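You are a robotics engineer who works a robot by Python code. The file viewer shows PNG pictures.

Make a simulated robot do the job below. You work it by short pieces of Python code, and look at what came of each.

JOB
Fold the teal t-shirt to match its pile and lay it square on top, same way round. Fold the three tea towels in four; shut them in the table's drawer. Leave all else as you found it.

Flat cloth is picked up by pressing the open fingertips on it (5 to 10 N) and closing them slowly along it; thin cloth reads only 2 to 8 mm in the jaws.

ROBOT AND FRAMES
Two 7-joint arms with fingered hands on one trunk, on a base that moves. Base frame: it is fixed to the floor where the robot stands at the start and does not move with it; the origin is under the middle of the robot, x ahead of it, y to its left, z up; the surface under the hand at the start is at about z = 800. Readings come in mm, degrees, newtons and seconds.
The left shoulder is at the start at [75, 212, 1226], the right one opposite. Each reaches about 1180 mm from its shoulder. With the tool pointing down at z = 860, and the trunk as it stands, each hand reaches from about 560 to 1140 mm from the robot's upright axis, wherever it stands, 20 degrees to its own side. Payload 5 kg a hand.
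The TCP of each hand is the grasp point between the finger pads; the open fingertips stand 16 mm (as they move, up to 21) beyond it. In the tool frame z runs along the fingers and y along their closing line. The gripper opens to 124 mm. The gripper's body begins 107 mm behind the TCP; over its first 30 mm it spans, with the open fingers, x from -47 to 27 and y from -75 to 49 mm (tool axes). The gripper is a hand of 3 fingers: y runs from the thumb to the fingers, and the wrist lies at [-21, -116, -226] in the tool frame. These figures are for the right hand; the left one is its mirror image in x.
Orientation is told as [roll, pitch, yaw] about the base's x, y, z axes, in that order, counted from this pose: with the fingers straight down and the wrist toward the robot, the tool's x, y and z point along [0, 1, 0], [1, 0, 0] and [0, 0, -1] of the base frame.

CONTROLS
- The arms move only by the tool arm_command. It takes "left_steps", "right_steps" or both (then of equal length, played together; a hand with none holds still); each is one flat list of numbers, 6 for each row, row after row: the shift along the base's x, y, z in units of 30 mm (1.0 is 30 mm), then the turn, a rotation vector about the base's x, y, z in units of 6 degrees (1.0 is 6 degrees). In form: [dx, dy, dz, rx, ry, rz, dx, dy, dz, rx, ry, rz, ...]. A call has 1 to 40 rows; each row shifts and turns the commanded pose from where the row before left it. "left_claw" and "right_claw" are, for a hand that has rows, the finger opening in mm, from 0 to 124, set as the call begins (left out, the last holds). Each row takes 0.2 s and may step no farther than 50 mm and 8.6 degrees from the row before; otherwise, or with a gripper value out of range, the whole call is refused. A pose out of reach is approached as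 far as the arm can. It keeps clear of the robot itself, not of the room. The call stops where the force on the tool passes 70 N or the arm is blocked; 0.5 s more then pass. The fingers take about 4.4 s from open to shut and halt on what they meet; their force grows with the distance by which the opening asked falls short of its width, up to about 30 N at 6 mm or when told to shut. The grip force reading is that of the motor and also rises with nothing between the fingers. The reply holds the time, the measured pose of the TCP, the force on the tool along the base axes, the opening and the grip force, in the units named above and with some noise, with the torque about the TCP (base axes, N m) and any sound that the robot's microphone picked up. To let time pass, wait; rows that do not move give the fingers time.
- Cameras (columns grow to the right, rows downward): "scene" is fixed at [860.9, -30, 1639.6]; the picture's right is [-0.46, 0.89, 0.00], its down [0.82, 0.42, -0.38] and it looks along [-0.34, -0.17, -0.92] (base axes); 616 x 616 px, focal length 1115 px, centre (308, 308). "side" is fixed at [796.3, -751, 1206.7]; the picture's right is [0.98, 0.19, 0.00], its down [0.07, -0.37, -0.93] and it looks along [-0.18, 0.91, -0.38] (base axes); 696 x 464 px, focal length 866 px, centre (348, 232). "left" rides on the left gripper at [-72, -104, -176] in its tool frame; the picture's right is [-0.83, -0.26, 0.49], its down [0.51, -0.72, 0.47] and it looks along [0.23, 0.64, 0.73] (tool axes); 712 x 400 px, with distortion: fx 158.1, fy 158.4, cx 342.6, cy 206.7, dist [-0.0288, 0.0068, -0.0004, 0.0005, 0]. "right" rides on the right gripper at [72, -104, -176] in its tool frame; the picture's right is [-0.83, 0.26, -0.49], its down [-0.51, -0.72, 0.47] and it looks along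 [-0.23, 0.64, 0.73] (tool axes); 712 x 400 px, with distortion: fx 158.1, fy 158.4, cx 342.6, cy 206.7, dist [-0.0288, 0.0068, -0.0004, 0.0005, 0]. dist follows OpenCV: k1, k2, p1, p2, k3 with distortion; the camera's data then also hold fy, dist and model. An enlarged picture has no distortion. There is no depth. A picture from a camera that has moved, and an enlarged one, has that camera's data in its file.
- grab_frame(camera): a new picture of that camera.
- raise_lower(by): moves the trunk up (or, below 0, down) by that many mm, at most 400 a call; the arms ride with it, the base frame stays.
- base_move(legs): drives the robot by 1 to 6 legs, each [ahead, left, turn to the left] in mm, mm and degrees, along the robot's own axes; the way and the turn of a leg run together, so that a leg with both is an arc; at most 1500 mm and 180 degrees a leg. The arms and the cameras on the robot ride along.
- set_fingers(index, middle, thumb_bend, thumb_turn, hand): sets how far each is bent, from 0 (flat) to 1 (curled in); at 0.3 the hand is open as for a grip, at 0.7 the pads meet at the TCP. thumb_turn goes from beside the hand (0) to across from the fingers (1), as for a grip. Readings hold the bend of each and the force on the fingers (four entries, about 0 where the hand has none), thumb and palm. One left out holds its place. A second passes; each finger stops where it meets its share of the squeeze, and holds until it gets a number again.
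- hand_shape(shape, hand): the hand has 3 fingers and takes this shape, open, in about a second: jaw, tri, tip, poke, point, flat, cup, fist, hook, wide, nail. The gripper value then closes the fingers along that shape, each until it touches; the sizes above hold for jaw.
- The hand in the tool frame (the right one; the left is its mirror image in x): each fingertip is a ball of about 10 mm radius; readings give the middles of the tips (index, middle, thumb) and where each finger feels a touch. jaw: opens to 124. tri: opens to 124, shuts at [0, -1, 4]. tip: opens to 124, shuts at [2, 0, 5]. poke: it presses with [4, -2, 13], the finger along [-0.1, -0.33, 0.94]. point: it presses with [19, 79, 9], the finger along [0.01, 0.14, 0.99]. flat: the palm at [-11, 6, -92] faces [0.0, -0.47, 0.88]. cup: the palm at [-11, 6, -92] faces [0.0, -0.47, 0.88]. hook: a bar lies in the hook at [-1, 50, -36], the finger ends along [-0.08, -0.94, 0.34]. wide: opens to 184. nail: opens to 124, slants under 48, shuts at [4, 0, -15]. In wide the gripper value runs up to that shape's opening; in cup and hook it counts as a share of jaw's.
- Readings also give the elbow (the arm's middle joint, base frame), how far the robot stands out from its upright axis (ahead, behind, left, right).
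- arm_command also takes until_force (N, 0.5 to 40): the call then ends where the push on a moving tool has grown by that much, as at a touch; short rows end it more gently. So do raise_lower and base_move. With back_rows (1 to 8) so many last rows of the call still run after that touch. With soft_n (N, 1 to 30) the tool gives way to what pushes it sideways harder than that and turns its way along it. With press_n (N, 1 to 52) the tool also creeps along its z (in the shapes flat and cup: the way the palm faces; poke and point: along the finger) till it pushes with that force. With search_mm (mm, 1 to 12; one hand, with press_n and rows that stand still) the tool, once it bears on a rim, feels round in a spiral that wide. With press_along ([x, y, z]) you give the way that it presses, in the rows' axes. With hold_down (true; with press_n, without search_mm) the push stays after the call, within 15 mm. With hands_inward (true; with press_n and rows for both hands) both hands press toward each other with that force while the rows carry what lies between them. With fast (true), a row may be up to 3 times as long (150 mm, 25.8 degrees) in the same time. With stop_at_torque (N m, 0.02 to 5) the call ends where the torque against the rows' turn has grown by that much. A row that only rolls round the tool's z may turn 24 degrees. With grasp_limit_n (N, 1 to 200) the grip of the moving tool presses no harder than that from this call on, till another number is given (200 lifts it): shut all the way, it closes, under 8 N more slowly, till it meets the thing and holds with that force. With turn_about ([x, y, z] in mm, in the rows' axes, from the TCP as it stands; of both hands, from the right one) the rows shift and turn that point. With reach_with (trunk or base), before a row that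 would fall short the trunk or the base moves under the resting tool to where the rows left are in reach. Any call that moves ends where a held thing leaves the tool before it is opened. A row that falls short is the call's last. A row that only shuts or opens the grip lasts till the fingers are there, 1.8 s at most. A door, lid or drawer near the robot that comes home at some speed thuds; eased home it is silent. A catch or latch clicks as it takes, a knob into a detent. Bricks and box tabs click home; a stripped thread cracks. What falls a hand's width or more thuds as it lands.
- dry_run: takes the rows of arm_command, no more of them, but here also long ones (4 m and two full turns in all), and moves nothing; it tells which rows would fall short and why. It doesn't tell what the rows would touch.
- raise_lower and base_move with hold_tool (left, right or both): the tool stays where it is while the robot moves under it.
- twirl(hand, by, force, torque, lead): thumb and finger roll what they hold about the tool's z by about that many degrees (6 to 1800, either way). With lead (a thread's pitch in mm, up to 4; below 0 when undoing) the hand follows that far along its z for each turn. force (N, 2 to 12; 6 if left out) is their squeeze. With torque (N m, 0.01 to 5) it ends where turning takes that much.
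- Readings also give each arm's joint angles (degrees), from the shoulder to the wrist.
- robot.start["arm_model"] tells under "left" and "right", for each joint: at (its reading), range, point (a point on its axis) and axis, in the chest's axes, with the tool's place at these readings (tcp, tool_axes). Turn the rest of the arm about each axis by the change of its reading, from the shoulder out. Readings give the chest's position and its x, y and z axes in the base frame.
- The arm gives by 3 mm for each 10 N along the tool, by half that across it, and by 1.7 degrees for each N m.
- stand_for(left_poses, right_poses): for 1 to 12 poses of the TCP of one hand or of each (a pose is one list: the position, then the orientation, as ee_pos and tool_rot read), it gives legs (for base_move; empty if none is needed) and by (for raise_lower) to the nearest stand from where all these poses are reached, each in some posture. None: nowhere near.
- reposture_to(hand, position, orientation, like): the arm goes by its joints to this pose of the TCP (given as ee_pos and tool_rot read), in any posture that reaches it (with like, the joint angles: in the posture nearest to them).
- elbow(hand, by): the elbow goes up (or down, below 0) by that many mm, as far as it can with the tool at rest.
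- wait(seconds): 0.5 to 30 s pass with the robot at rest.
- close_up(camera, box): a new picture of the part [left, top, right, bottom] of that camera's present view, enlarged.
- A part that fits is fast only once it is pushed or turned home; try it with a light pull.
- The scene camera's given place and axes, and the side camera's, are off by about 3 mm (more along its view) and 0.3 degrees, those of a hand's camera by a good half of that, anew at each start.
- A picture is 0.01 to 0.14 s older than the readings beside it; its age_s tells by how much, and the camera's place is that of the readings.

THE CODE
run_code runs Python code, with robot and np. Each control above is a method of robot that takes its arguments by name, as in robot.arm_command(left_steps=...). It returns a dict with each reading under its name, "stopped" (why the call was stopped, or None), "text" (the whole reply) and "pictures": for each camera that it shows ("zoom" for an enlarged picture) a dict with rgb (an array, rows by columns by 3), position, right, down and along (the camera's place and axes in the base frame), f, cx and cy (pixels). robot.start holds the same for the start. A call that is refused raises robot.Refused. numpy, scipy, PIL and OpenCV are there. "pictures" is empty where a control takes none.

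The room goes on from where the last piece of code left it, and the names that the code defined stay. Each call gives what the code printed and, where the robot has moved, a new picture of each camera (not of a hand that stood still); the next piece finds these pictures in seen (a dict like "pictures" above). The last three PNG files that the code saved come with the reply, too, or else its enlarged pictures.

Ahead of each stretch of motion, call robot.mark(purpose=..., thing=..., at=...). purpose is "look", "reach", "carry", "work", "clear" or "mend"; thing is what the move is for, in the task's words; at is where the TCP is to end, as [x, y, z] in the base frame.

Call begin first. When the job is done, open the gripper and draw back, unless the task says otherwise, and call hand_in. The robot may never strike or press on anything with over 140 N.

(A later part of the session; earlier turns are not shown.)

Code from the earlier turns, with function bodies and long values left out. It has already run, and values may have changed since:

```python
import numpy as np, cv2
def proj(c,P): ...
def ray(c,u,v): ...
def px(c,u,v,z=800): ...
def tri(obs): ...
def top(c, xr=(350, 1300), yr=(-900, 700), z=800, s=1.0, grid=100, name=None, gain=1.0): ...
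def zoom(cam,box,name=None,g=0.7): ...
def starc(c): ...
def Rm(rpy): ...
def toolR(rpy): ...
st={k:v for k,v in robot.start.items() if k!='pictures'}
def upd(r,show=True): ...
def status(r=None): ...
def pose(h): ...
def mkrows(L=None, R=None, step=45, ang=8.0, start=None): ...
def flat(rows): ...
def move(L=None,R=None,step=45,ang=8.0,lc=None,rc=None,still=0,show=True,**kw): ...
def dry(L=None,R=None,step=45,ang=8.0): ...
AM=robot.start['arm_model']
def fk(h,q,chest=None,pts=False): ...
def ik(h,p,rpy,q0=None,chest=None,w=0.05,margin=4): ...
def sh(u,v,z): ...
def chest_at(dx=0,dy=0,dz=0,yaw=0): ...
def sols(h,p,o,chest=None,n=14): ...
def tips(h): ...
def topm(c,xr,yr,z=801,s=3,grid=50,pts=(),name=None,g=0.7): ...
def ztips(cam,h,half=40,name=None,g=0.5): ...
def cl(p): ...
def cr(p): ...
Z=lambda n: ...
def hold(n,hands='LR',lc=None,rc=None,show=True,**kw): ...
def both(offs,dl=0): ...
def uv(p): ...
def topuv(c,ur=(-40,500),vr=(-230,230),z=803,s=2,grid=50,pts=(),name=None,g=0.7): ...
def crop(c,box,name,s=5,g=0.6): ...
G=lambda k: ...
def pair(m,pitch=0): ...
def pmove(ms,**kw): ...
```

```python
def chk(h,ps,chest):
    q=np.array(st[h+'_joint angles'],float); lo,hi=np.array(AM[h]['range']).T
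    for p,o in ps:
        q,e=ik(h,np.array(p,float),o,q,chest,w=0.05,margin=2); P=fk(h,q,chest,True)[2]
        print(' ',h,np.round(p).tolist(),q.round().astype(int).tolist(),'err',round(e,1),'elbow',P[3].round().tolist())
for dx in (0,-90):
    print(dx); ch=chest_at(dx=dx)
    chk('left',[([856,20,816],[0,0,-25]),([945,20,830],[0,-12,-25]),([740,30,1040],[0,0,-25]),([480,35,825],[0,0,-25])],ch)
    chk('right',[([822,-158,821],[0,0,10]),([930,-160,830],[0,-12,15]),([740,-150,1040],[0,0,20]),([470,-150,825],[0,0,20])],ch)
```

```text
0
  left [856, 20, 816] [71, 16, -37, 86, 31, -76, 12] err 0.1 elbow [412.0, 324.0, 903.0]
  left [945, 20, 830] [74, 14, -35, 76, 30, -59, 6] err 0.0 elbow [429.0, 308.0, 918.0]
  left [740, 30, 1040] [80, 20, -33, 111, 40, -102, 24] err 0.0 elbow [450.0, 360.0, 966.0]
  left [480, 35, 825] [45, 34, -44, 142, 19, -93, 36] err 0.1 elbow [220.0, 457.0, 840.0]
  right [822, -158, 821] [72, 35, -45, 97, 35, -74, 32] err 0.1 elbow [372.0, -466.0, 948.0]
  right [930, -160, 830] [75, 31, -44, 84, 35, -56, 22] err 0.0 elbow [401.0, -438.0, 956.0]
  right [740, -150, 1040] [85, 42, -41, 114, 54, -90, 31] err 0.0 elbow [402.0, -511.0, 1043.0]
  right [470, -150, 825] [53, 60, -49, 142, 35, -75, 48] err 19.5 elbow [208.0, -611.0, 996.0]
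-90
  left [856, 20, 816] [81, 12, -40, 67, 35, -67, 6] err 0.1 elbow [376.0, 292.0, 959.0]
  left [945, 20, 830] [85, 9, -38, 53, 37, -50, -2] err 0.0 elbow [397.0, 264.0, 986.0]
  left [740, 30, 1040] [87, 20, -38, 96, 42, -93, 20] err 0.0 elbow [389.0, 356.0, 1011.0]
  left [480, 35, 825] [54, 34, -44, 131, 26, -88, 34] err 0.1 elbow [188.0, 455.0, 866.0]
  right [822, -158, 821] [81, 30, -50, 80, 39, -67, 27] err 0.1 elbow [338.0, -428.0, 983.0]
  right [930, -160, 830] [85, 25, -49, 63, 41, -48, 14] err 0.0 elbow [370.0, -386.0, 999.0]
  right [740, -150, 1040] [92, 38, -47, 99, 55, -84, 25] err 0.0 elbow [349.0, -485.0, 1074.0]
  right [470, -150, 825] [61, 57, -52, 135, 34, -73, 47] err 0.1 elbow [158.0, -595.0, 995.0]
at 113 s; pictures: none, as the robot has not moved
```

```python
robot.mark(purpose='mend',thing='teal t-shirt',at=[858,17,816])
r=upd(robot.base_move(legs=[[-90,0,0]],hold_tool='both')); print(st['robot x, y, heading'],st['chest position'])
YL3=[0,0,-18];YR3=[0,0,6]
move(L=[([858,17,850],YL3),([858,17,821],YL3)],R=[([837,-154,855],YR3),([837,-154,826],YR3)],step=[25,12],show=False)
hold(4,press_n=7)
hold(8,lc=0,rc=0,press_n=7)
zoom('side',[420,270,660,464],'a.png',0.5)
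```

```text
t 115.6 stopped: None
  L [799.7, 70.0, 904.8] [-0.3, -0.1, -75.1] F [0.1, 0.0, 0.4] open 36.7 grip 0.1 ff [0.0, 0.1, 0.0, 0.1, 0.0, 0.0] q [88, 19, -39, 65, 73, -83, -47]
  R [799.6, -189.6, 905.5] [0.2, -0.2, 74.8] F [0.0, 0.0, 0.1] open 35.1 grip 0.1 ff [0.0, 0.1, 0.0, 0.1, 0.0, 0.1] q [94, 33, -54, 64, 91, -77, -53]
[-92.1, -1.0, -0.1] [-33.3, 0.2, 1235.3]
  >> ["left joints allow a turn about the tool's z of: [70.0, -80.0]", "right joints allow a turn about the tool's z of: [100.0, -90.0]"]
t 119.4 stopped: None
  L [857.9, 17.1, 814.6] [-0.2, -0.1, -18.1] F [0.2, 0.2, 6.3] open 37.0 grip 0.0 ff [0.0, 0.0, 0.0, 0.1, 0.0, 0.0] q [81, 13, -43, 68, 32, -68, 16]
  R [837.1, -153.4, 822.4] [0.1, 0.1, 6.3] F [-0.2, -0.5, 5.5] open 35.9 grip 0.0 ff [0.0, 0.0, 0.0, 0.0, 0.0, 0.1] q [87, 31, -60, 78, 42, -64, 35]
t 123.3 stopped: None
  L [857.6, 17.2, 814.6] [-0.3, -0.1, -18.1] F [-1.1, -0.2, 6.2] open 0.0 grip 30.0 ff [0.0, 0.0, 0.0, 0.0, 0.1, 0.0] q [81, 13, -43, 68, 32, -68, 16]
  R [837.3, -153.1, 821.9] [0.1, -0.1, 6.3] F [-0.5, 0.8, 8.6] open 0.0 grip 30.4 ff [0.0, 0.0, 0.0, 0.0, 0.0, 0.0] q [87, 31, -60, 78, 41, -64, 36]
at 124 s; pictures: scene, right, left, side, a.png
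```

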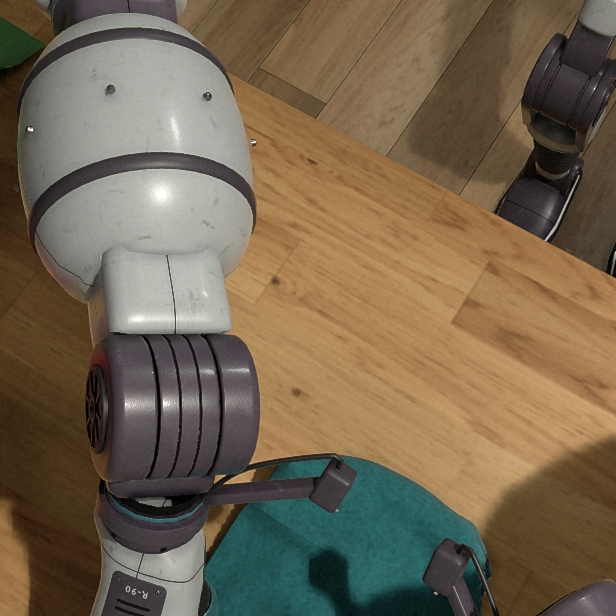

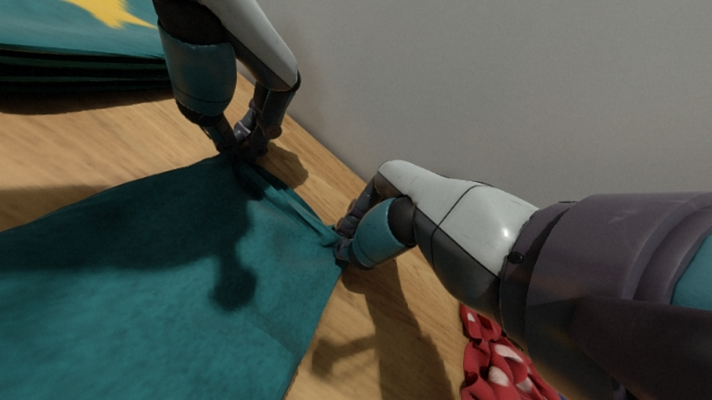

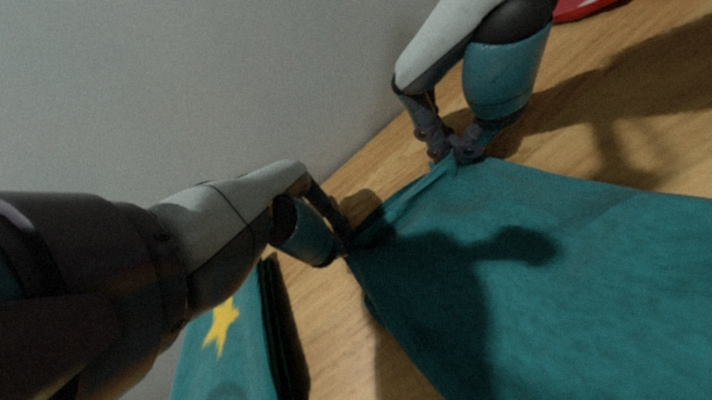

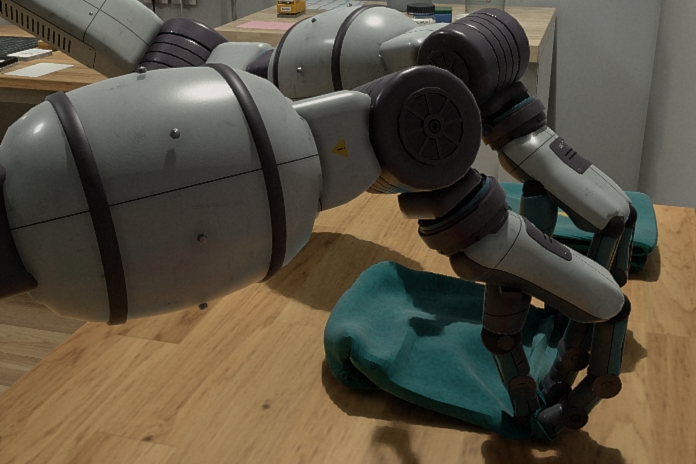

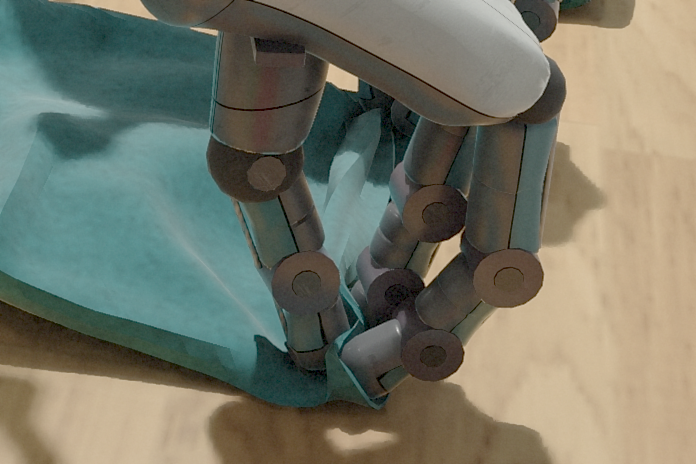

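```python
def rp(yaw,pitch=0,roll=0): return Rm([roll,pitch,0])*Rm([0,0,yaw])
move(L=[([880,18,823],rp(-18,-4)),([945,19,826],rp(-17,-12))],R=[([862,-153,830],rp(6,-4)),([932,-153,833],rp(7,-12))],step=14)
zoom('side',[360,250,696,464],'a.png',0.5)
```

```text
t 125.8 stopped: None
  L [946.1, 18.9, 821.7] [3.8, -11.4, -17.2] F [0.0, -0.6, 0.4] open 0.0 grip 30.1 ff [0.0, 0.0, 0.0, 0.0, 0.0, 0.0] q [85, 9, -43, 55, 25, -52, 14]
  R [932.7, -153.7, 828.2] [-1.5, -11.9, 6.8] F [-0.2, 0.1, 0.2] open 0.0 grip 29.7 ff [0.0, 0.0, 0.0, 0.0, 0.1, 0.0] q [89, 26, -60, 64, 34, -50, 33]
  >> ["left joints allow a turn about the tool's z of: [50.0, -80.0]", "right joints allow a turn about the tool's z of: [100.0, -70.0]"]
at 126 s; pictures: scene, right, left, side, a.png
```

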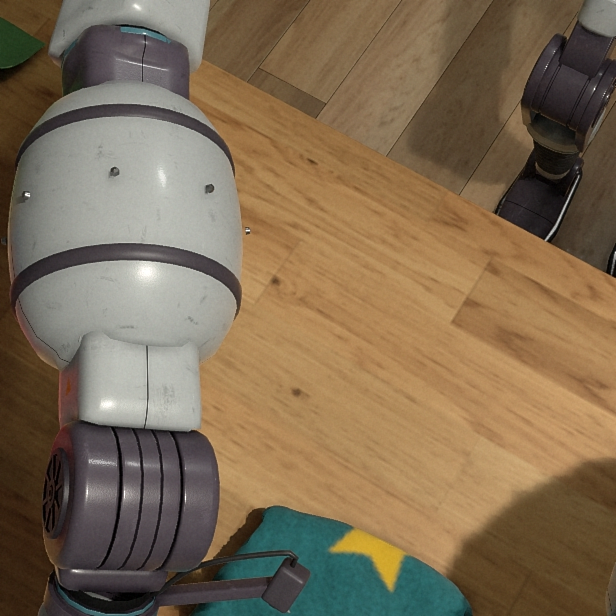

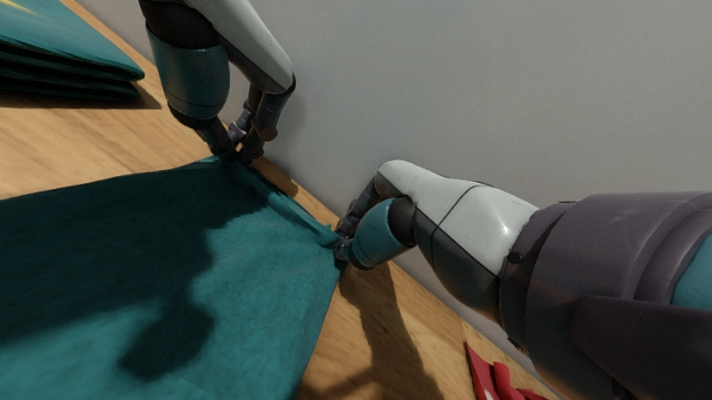

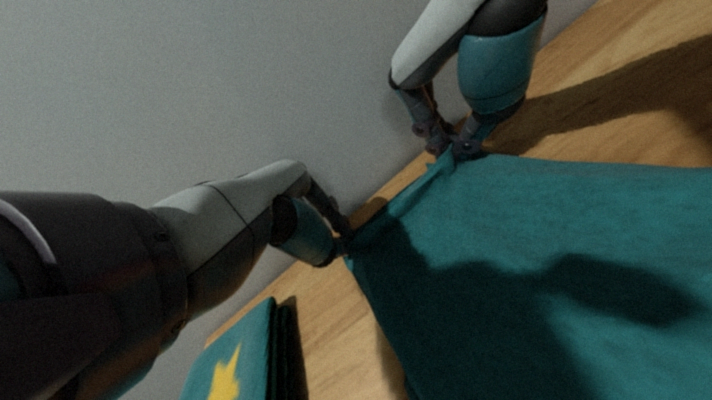

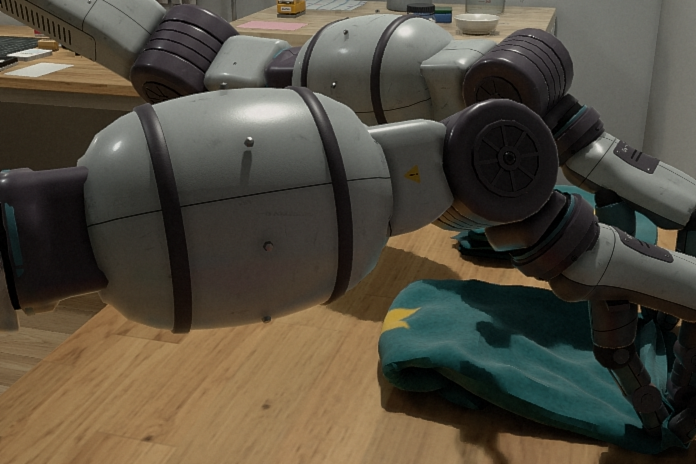

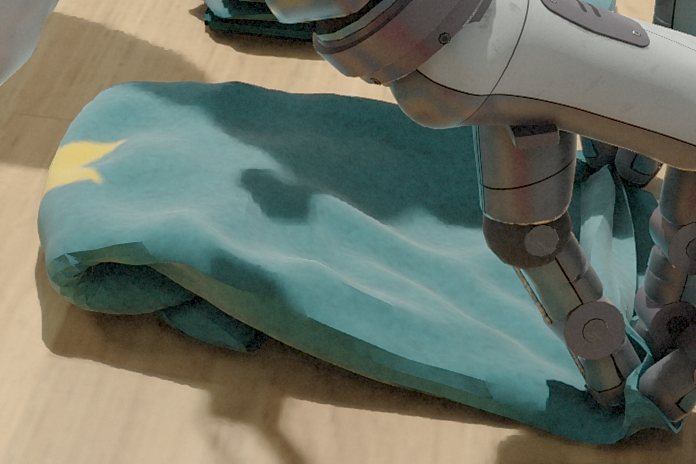

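```python
robot.mark(purpose='mend',thing='teal t-shirt',at=[462,28,825])
def two(ms,dl,yl,yr,**kw):
    L=[];R=[]
    for m in ms:
        c=np.array(m[:3],float); pit=m[3] if len(m)>3 else 0; yw=m[4] if len(m)>4 else 0; d=Rm([0,0,yw]).apply(dl)
        L.append((c+d,rp(yl+yw,pit))); R.append((c-d,rp(yr+yw,pit)))
    return move(L=L,R=R,**kw)
dl=(pose('left')[0]-pose('right')[0])/2; print(dl)
two([[925,-67,880,-10],[860,-66,980,-5],[760,-63,1035,0],[690,-62,1005,0]],dl,-17,7,step=[16,22,22,20])
zoom('side',[300,100,696,464],'a.png',0.5)
```

```text
[ 6.7  86.3  -3.25]
t 130.8 stopped: None
  L [696.3, 24.7, 1002.0] [0.0, -0.1, -16.8] F [0.2, -0.5, 0.6] open 0.0 grip 29.4 ff [0.0, 0.0, 0.0, 0.0, 0.0, 0.1] q [81, 21, -39, 104, 35, -97, 30]
  R [683.2, -148.3, 1007.4] [0.1, -0.2, 7.1] F [0.0, 0.0, 0.0] open 0.0 grip 29.7 ff [0.0, 0.0, 0.0, 0.0, 0.0, 0.0] q [92, 43, -55, 110, 48, -86, 47]
  >> ["left joints allow a turn about the tool's z of: [200.0, -40.0]", "right joints allow a turn about the tool's z of: [130.0, -210.0]"]
at 131 s; pictures: scene, right, left, side, a.png
```

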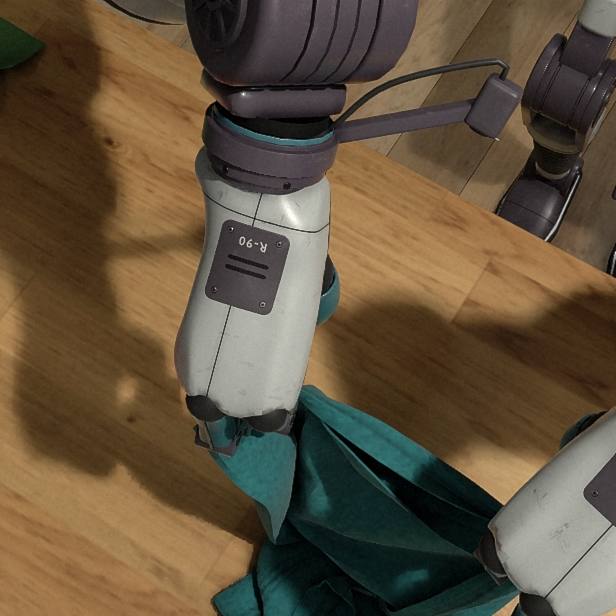

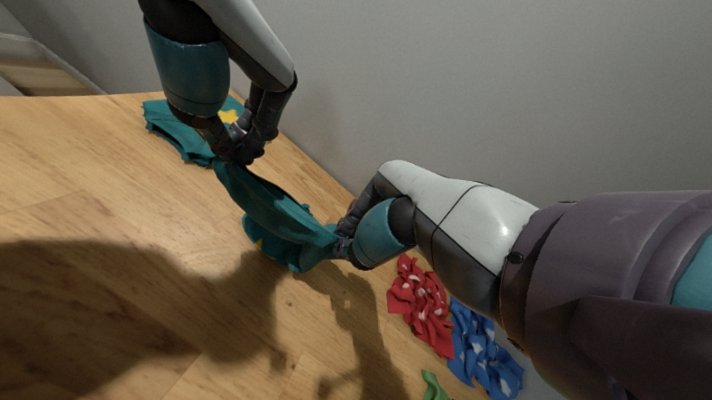

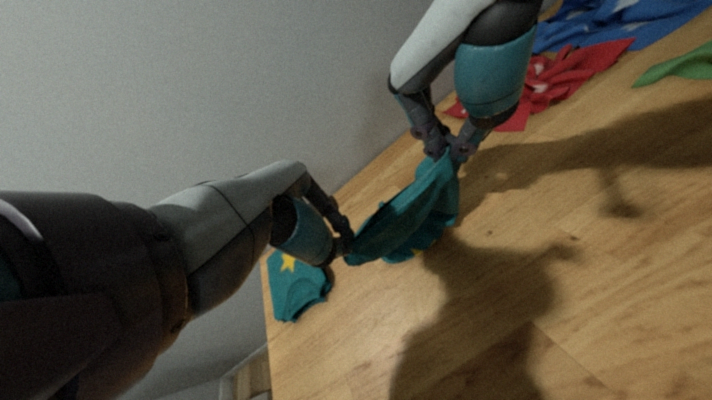

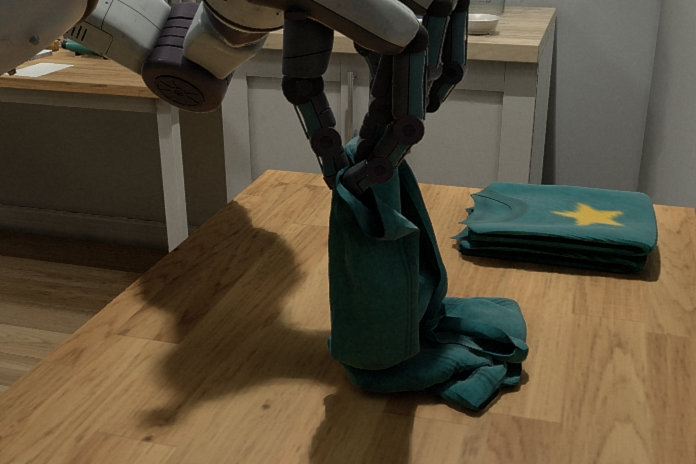

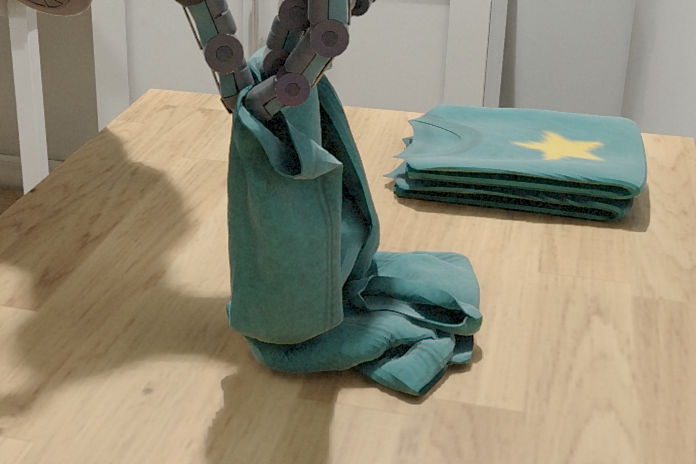

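```python
robot.mark(purpose='mend',thing='teal t-shirt',at=[860,25,1265])
ms=[[730,-62,1120,-15],[790,-62,1230,-30],[860,-62,1268,-35]]
dry(L=[(np.array(m[:3])+dl,rp(-17,m[3])) for m in ms],R=[(np.array(m[:3])-dl,rp(7,m[3])) for m in ms])
two(ms,dl,-17,7,step=24)
```

```text
8 every row is in reach
left fingertips at the last pose, as now bent (base frame): [[871.0, 13.0, 1261.0], [873.0, 40.0, 1264.0], [861.0, 27.0, 1257.0]]
right fingertips at the last pose, as now bent (base frame): [[859.0, -140.0, 1269.0], [859.0, -162.0, 1271.0], [845.0, -151.0, 1261.0]]
t 134.9 stopped: None
  L [866.0, 24.0, 1264.2] [11.9, -33.0, -20.8] F [0.2, -0.5, 0.9] open 0.0 grip 29.8 ff [0.0, 0.1, 0.1, 0.0, 0.0, 0.0] q [99, 17, -38, 90, 22, -74, 21]
  R [853.2, -148.0, 1271.6] [-5.1, -34.3, 8.7] F [-0.1, 0.0, -0.5] open 0.0 grip 29.8 ff [0.0, 0.0, 0.0, 0.0, 0.0, 0.0] q [106, 36, -51, 96, 31, -70, 39]
  >> ["left joints allow a turn about the tool's z of: [180.0, -70.0]", "right joints allow a turn about the tool's z of: [140.0, -200.0]"]
at 135 s; pictures: scene, right, left, side
```

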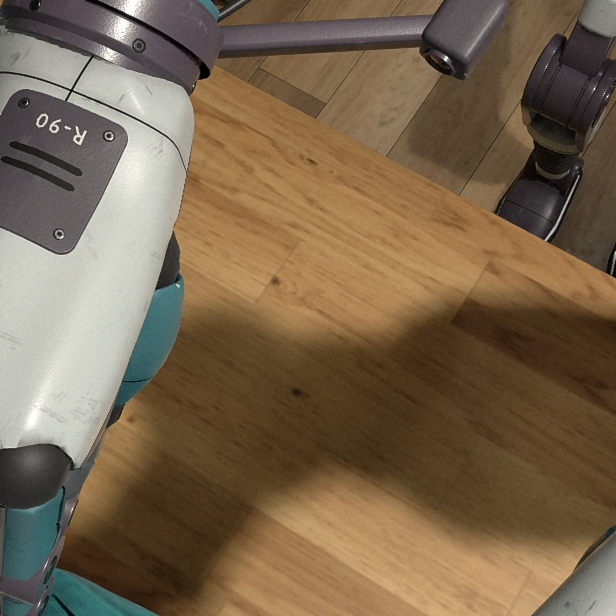

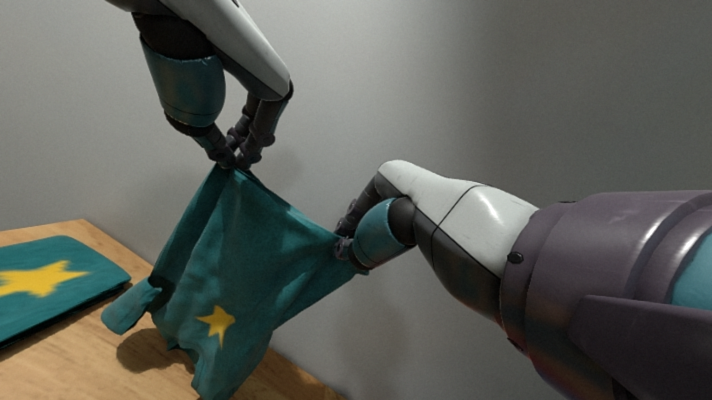

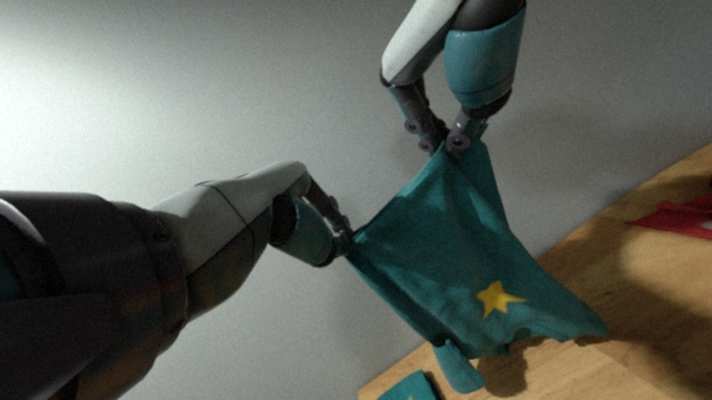

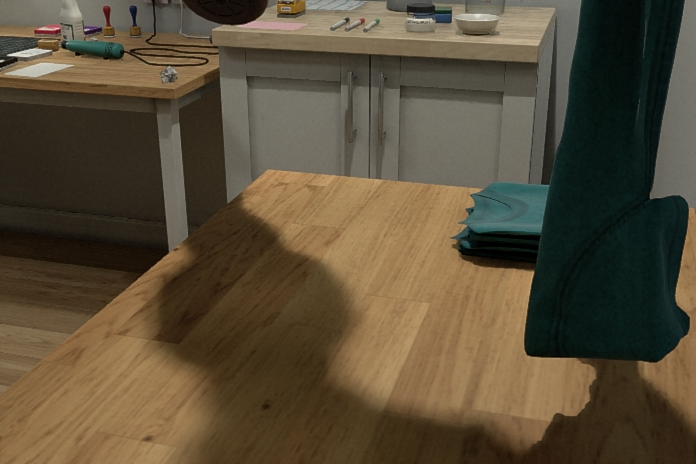

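```python
zoom('right',[80,150,400,400],'a.png',0.5); zoom('left',[330,130,640,400],'b.png',0.5); zoom('side',[480,150,696,400],'c.png',0.45)
print(tri([(G('side'),526,354),(G('left'),609,334)]))
```

```text
(array([ 817.4, -161.5,  870.4]), [1.2, 1.2])
at 139 s; pictures: a.png, b.png, c.png
```

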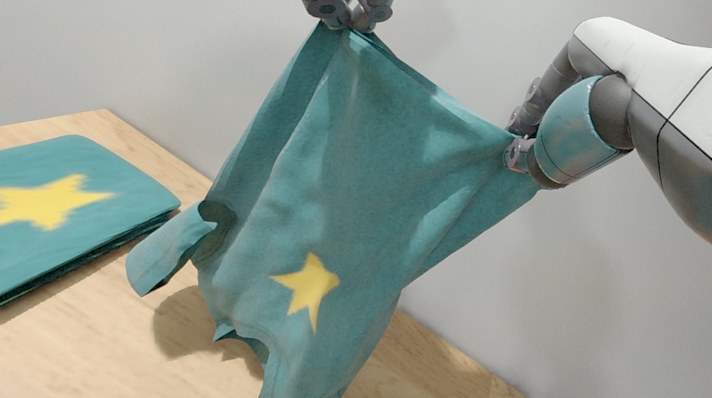

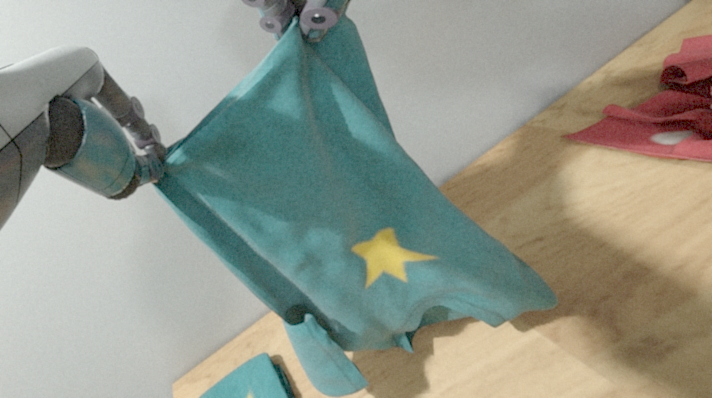

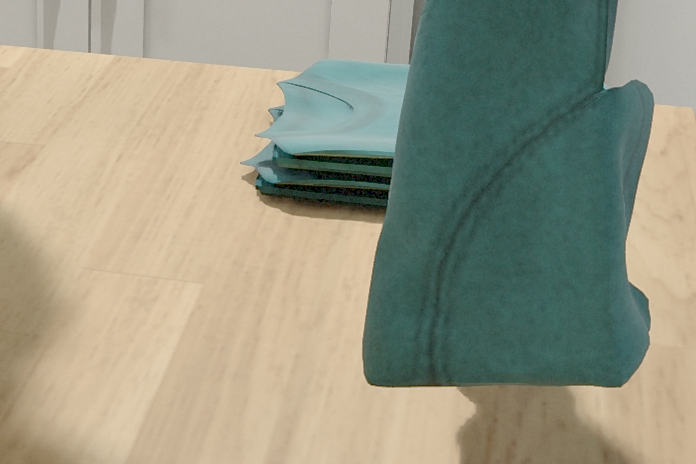

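```python
robot.mark(purpose='mend',thing='teal t-shirt',at=[478,24,825])
two([[915,-62,1250,-35],[905,-62,1228,-35],[800,-62,1135,-22],[600,-62,935,-4],[510,-62,850,0],[470,-62,831,0]],dl,-17,7,step=[20,12,24,24,18,12])
```

```text
t 146.3 stopped: None
  L [476.5, 23.8, 827.9] [0.1, -0.3, -16.7] F [-0.1, -0.2, 0.4] open 0.0 grip 30.0 ff [0.0, 0.0, 0.1, 0.0, 0.0, 0.0] q [55, 31, -47, 132, 19, -93, 44]
  R [462.4, -148.6, 834.7] [-0.1, -0.4, 6.7] F [0.2, -0.1, 0.1] open 0.0 grip 30.0 ff [0.0, 0.1, 0.1, 0.0, 0.1, 0.0] q [69, 57, -63, 138, 28, -82, 66]
  >> ["left joints allow a turn about the tool's z of: [240.0, -30.0]", "right joints allow a turn about the tool's z of: [40.0, -250.0]"]
at 146 s; pictures: scene, right, left, side
```

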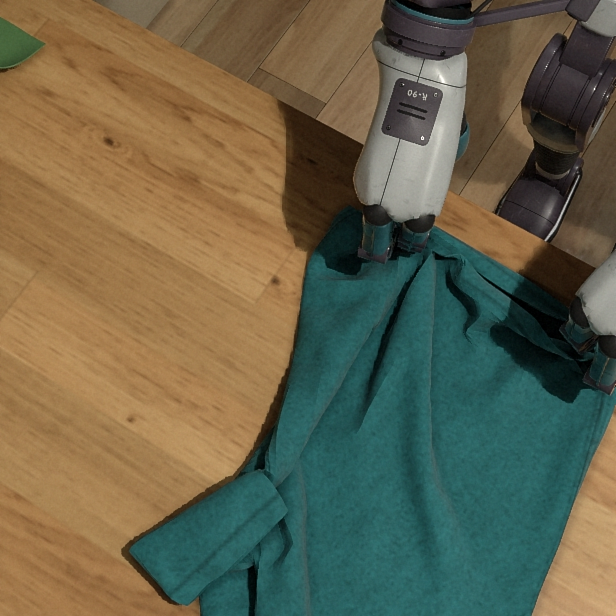

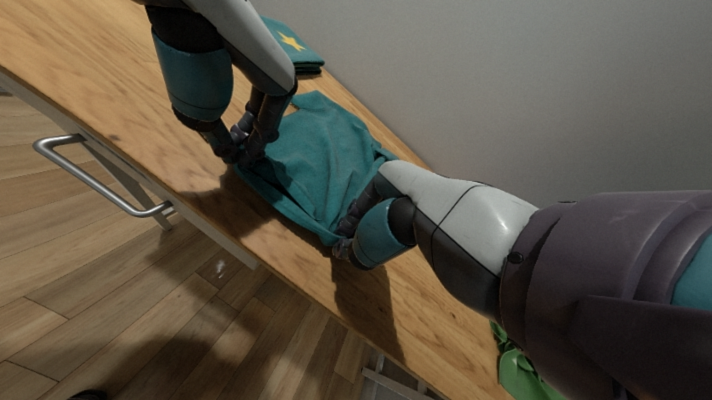

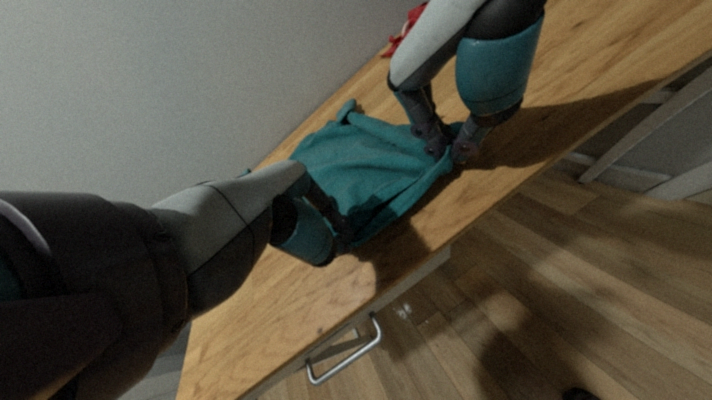

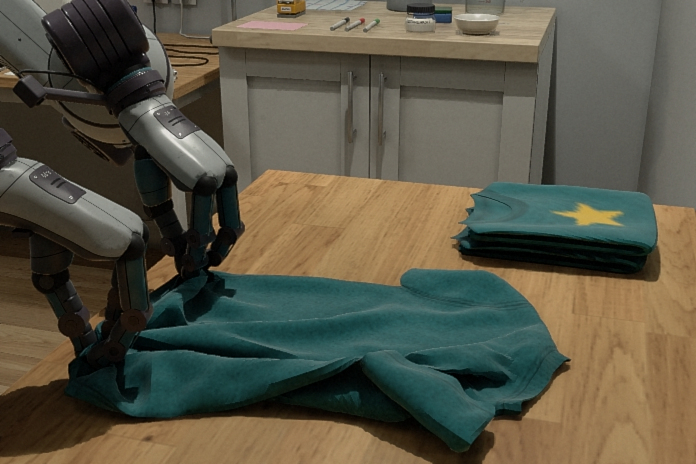

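```python
HD={k:G(k) for k in ('left','right')}
HDz={'right':zoom('right',[20,110,290,290]),'left':zoom('left',[270,230,480,400])}
two([[458,-62,832,0]],dl,-17,7,step=2,lc=36,rc=36,show=False)
move(L=[(pose('left')[0]+[-4,0,45],None),([500,10,990],[0,0,-60])],R=[(pose('right')[0]+[-4,0,45],None),([640,-300,1000],[0,0,50])],step=[18,32],ang=7)
topm(G('scene'),(400,950),(-350,200),z=805,s=1.7,name='a.png',g=.6);topm(G('right'),(400,950),(-350,200),z=805,s=1.7,name='b.png',g=.6);topm(G('left'),(400,950),(-350,200),z=805,s=1.7,name='c.png',g=.55);
```

```text
>> ["left joints allow a turn about the tool's z of: [250.0, -30.0]", "right joints allow a turn about the tool's z of: [40.0, -250.0]"]
t 151.1 stopped: None
  L [499.7, 10.6, 990.5] [0.3, 0.1, -60.1] F [0.4, -0.2, 0.3] open 37.5 grip 0.2 ff [0.0, 0.1, 0.0, 0.0, 0.0, 0.0] q [74, 31, -38, 126, 62, -92, 7]
  R [639.3, -299.3, 1000.7] [0.1, -0.1, 50.1] F [-0.2, 0.0, 0.2] open 36.7 grip 0.0 ff [0.0, 0.0, 0.0, 0.0, 0.0, 0.1] q [88, 62, -51, 103, 89, -69, -15]
  >> ["left joints allow a turn about the tool's z of: [200.0, -140.0]", "right joints allow a turn about the tool's z of: [170.0, -160.0]"]
at 151 s; pictures: scene, right, left, side, a.png, b.png, c.png
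```

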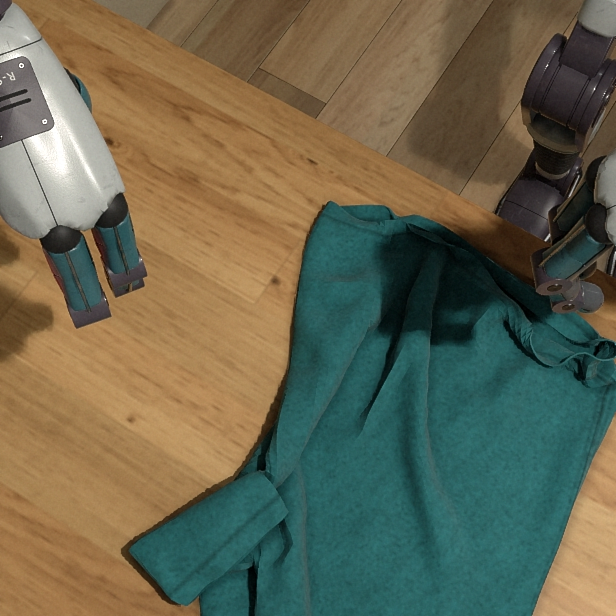

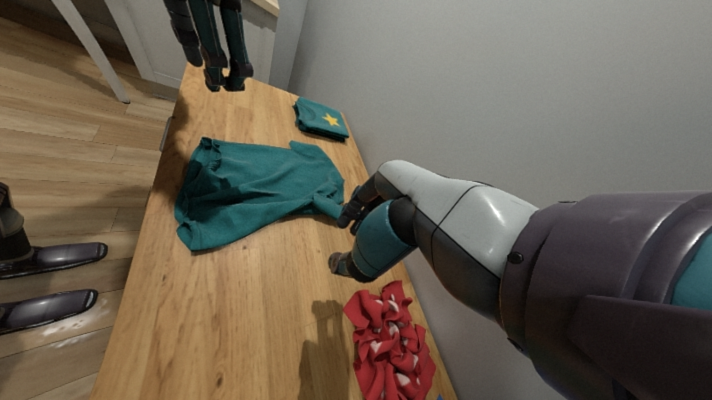

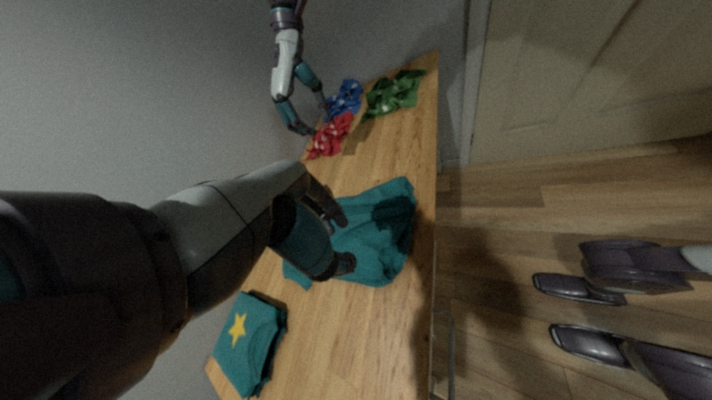

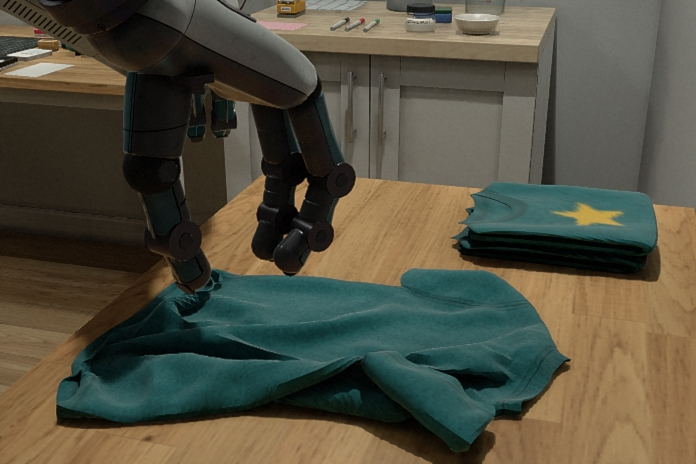

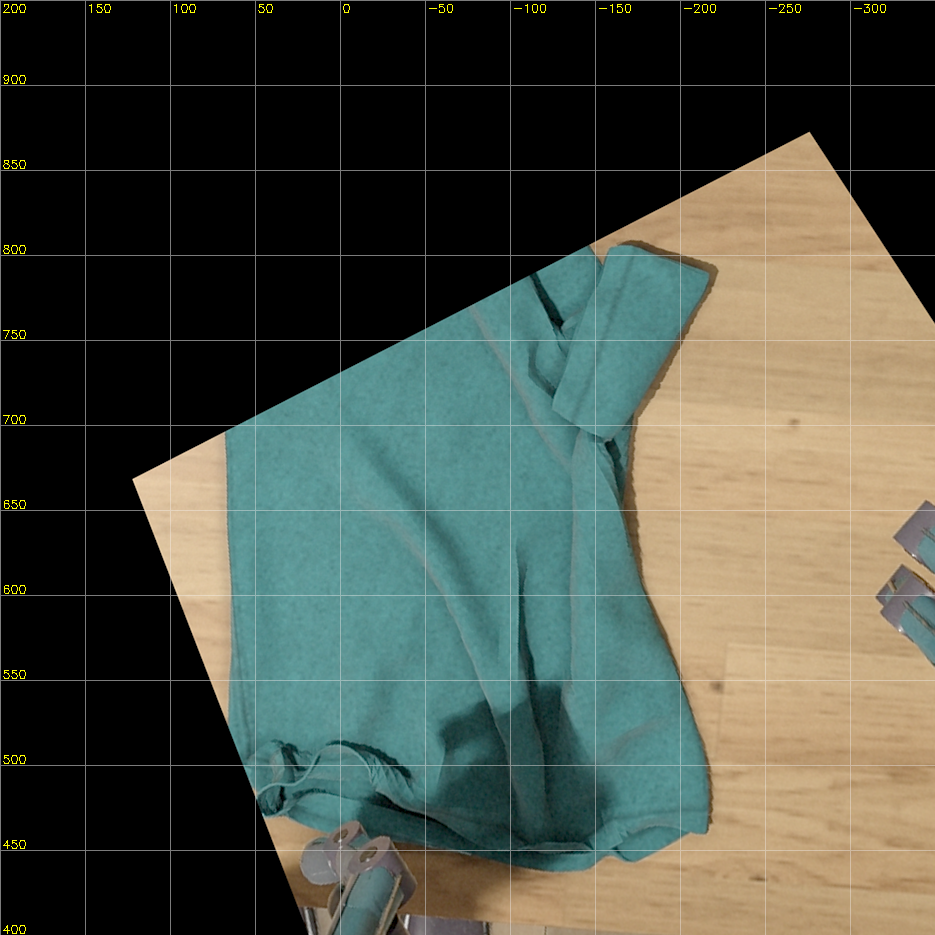

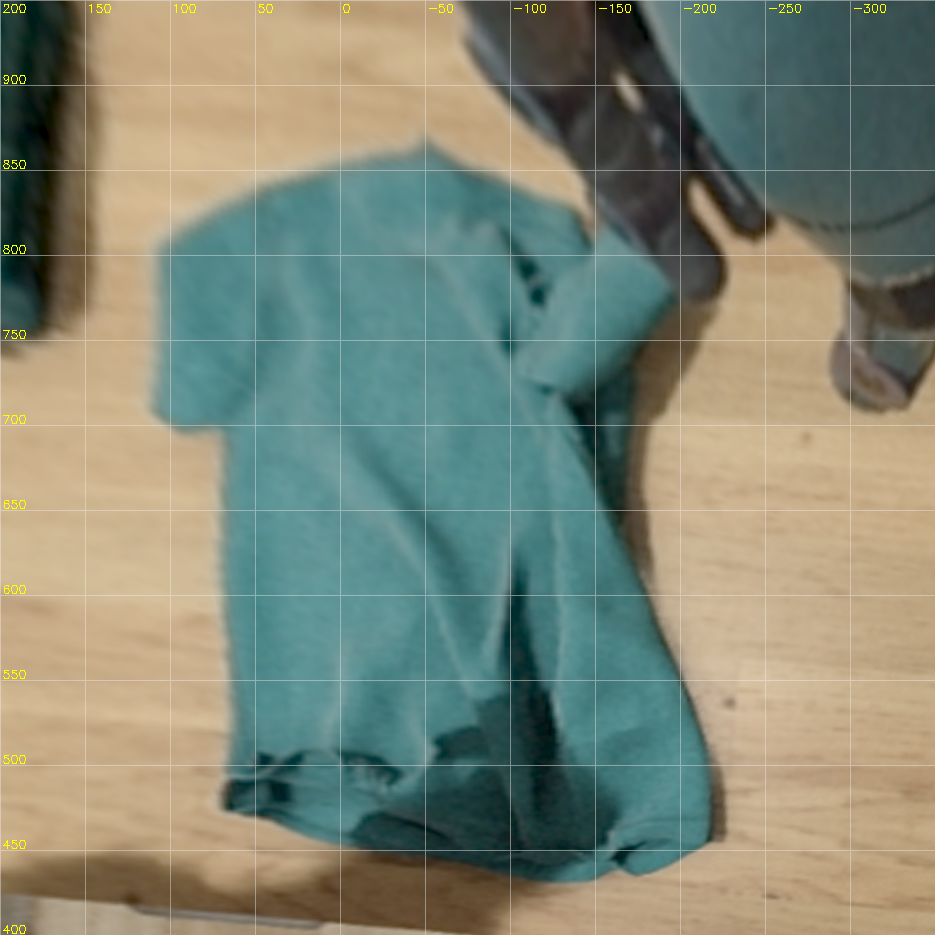

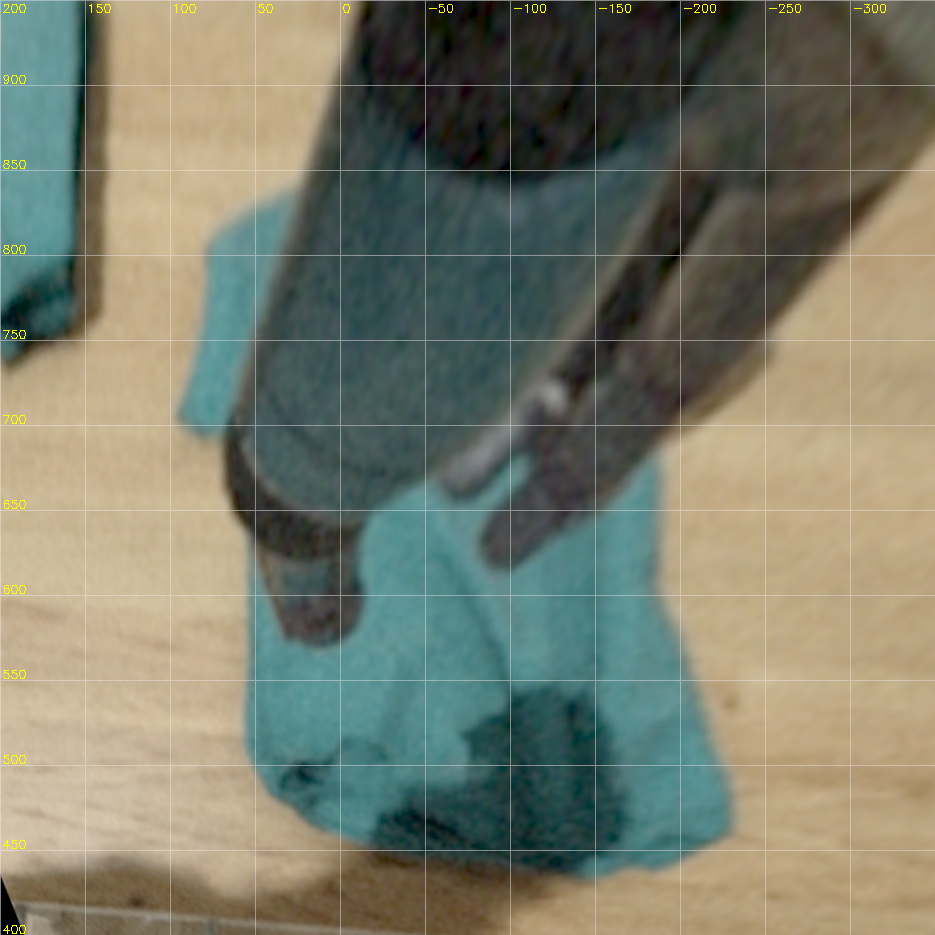

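```python
zoom('scene',[110,420,330,616],'a.png',0.5); zoom('scene',[440,230,616,420],'b.png',0.45); zoom('side',[330,250,600,464],'c.png',0.45)
```

```text
at 151 s; pictures: a.png, b.png, c.png
```

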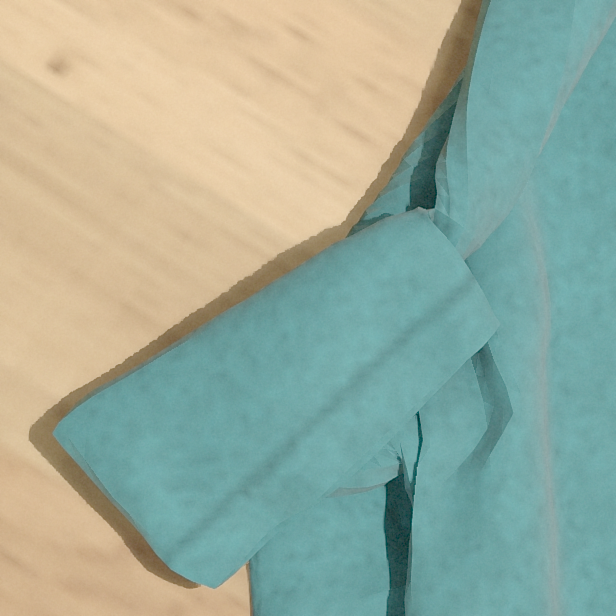

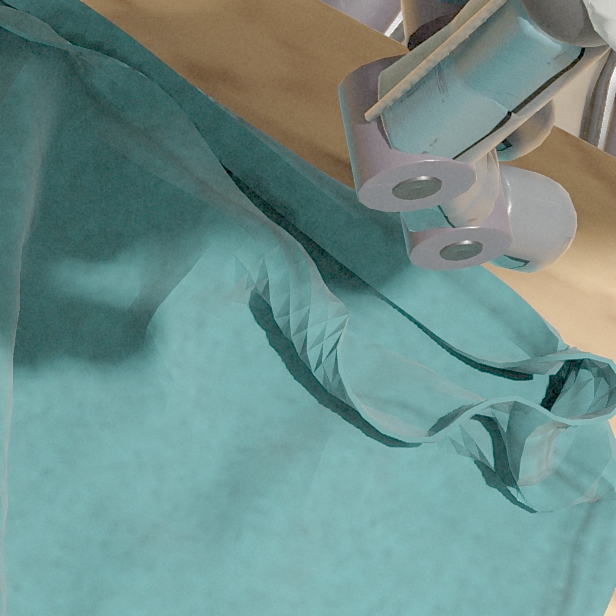

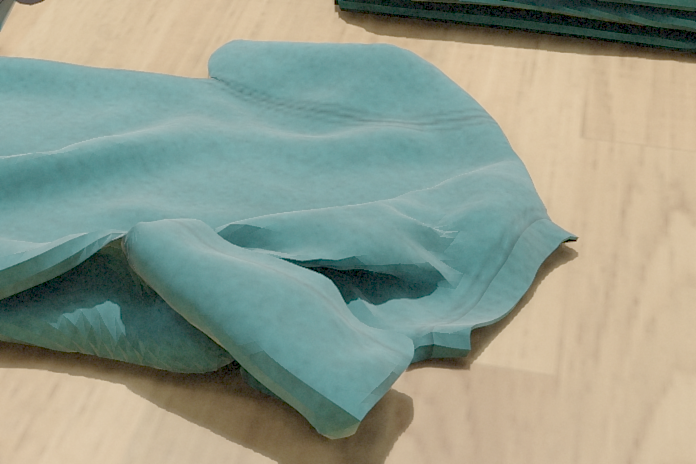

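```python
zoom('scene',[280,170,470,360],'a.png',0.45); zoom('right',[165,120,365,265],'b.png',0.5); zoom('side',[40,250,300,440],'c.png',0.45)
```

```text
at 151 s; pictures: a.png, b.png, c.png
```

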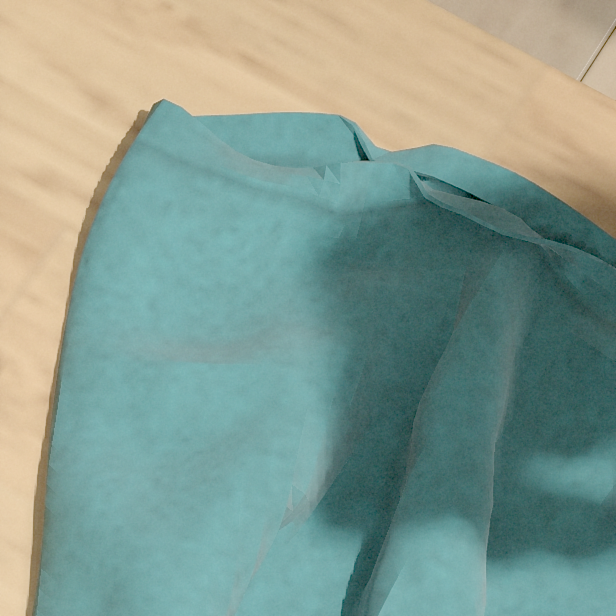

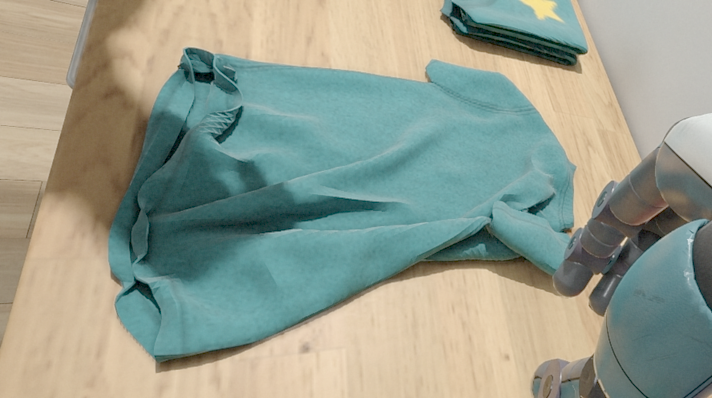

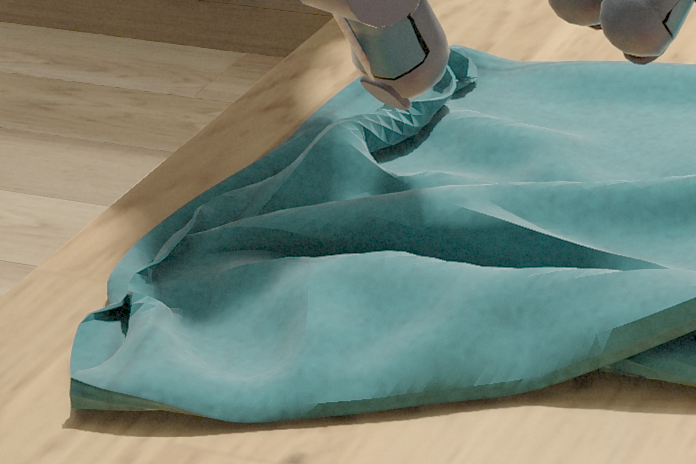

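```python
robot.mark(purpose='mend',thing='teal t-shirt',at=[484,-217,816])
YL4=[0,0,-90]; YR4=[0,0,65]
move(L=[([486,-190,890],YL4),([484,-217,850],YL4),([484,-217,821],YL4)],R=[([750,-215,900],YR4),([767,-193,858],YR4),([767,-193,827],YR4)],step=[35,20,12],lc=36,rc=32,show=False)
hold(4,press_n=7)
zoom('left',[260,160,440,320],'a.png',0.45); zoom('right',[250,160,430,320],'b.png',0.5)
```

```text
>> ["left joints allow a turn about the tool's z of: [100.0, -130.0]", "right joints allow a turn about the tool's z of: [120.0, -120.0]"]
t 155.4 stopped: None
  L [483.5, -217.7, 815.4] [-0.1, 0.0, -90.0] F [0.2, 0.1, 7.0] open 37.5 grip 0.2 ff [0.0, 0.0, 0.0, 0.0, 0.0, 0.0] q [72, 11, -58, 102, 59, -78, -21]
  R [767.6, -193.5, 824.3] [-0.1, -0.4, 64.7] F [0.9, -0.9, 5.1] open 31.3 grip 0.0 ff [0.0, 0.1, 0.0, 0.0, 0.1, 0.1] q [87, 38, -58, 74, 87, -64, -42]
at 155 s; pictures: scene, right, left, side, a.png, b.png
```

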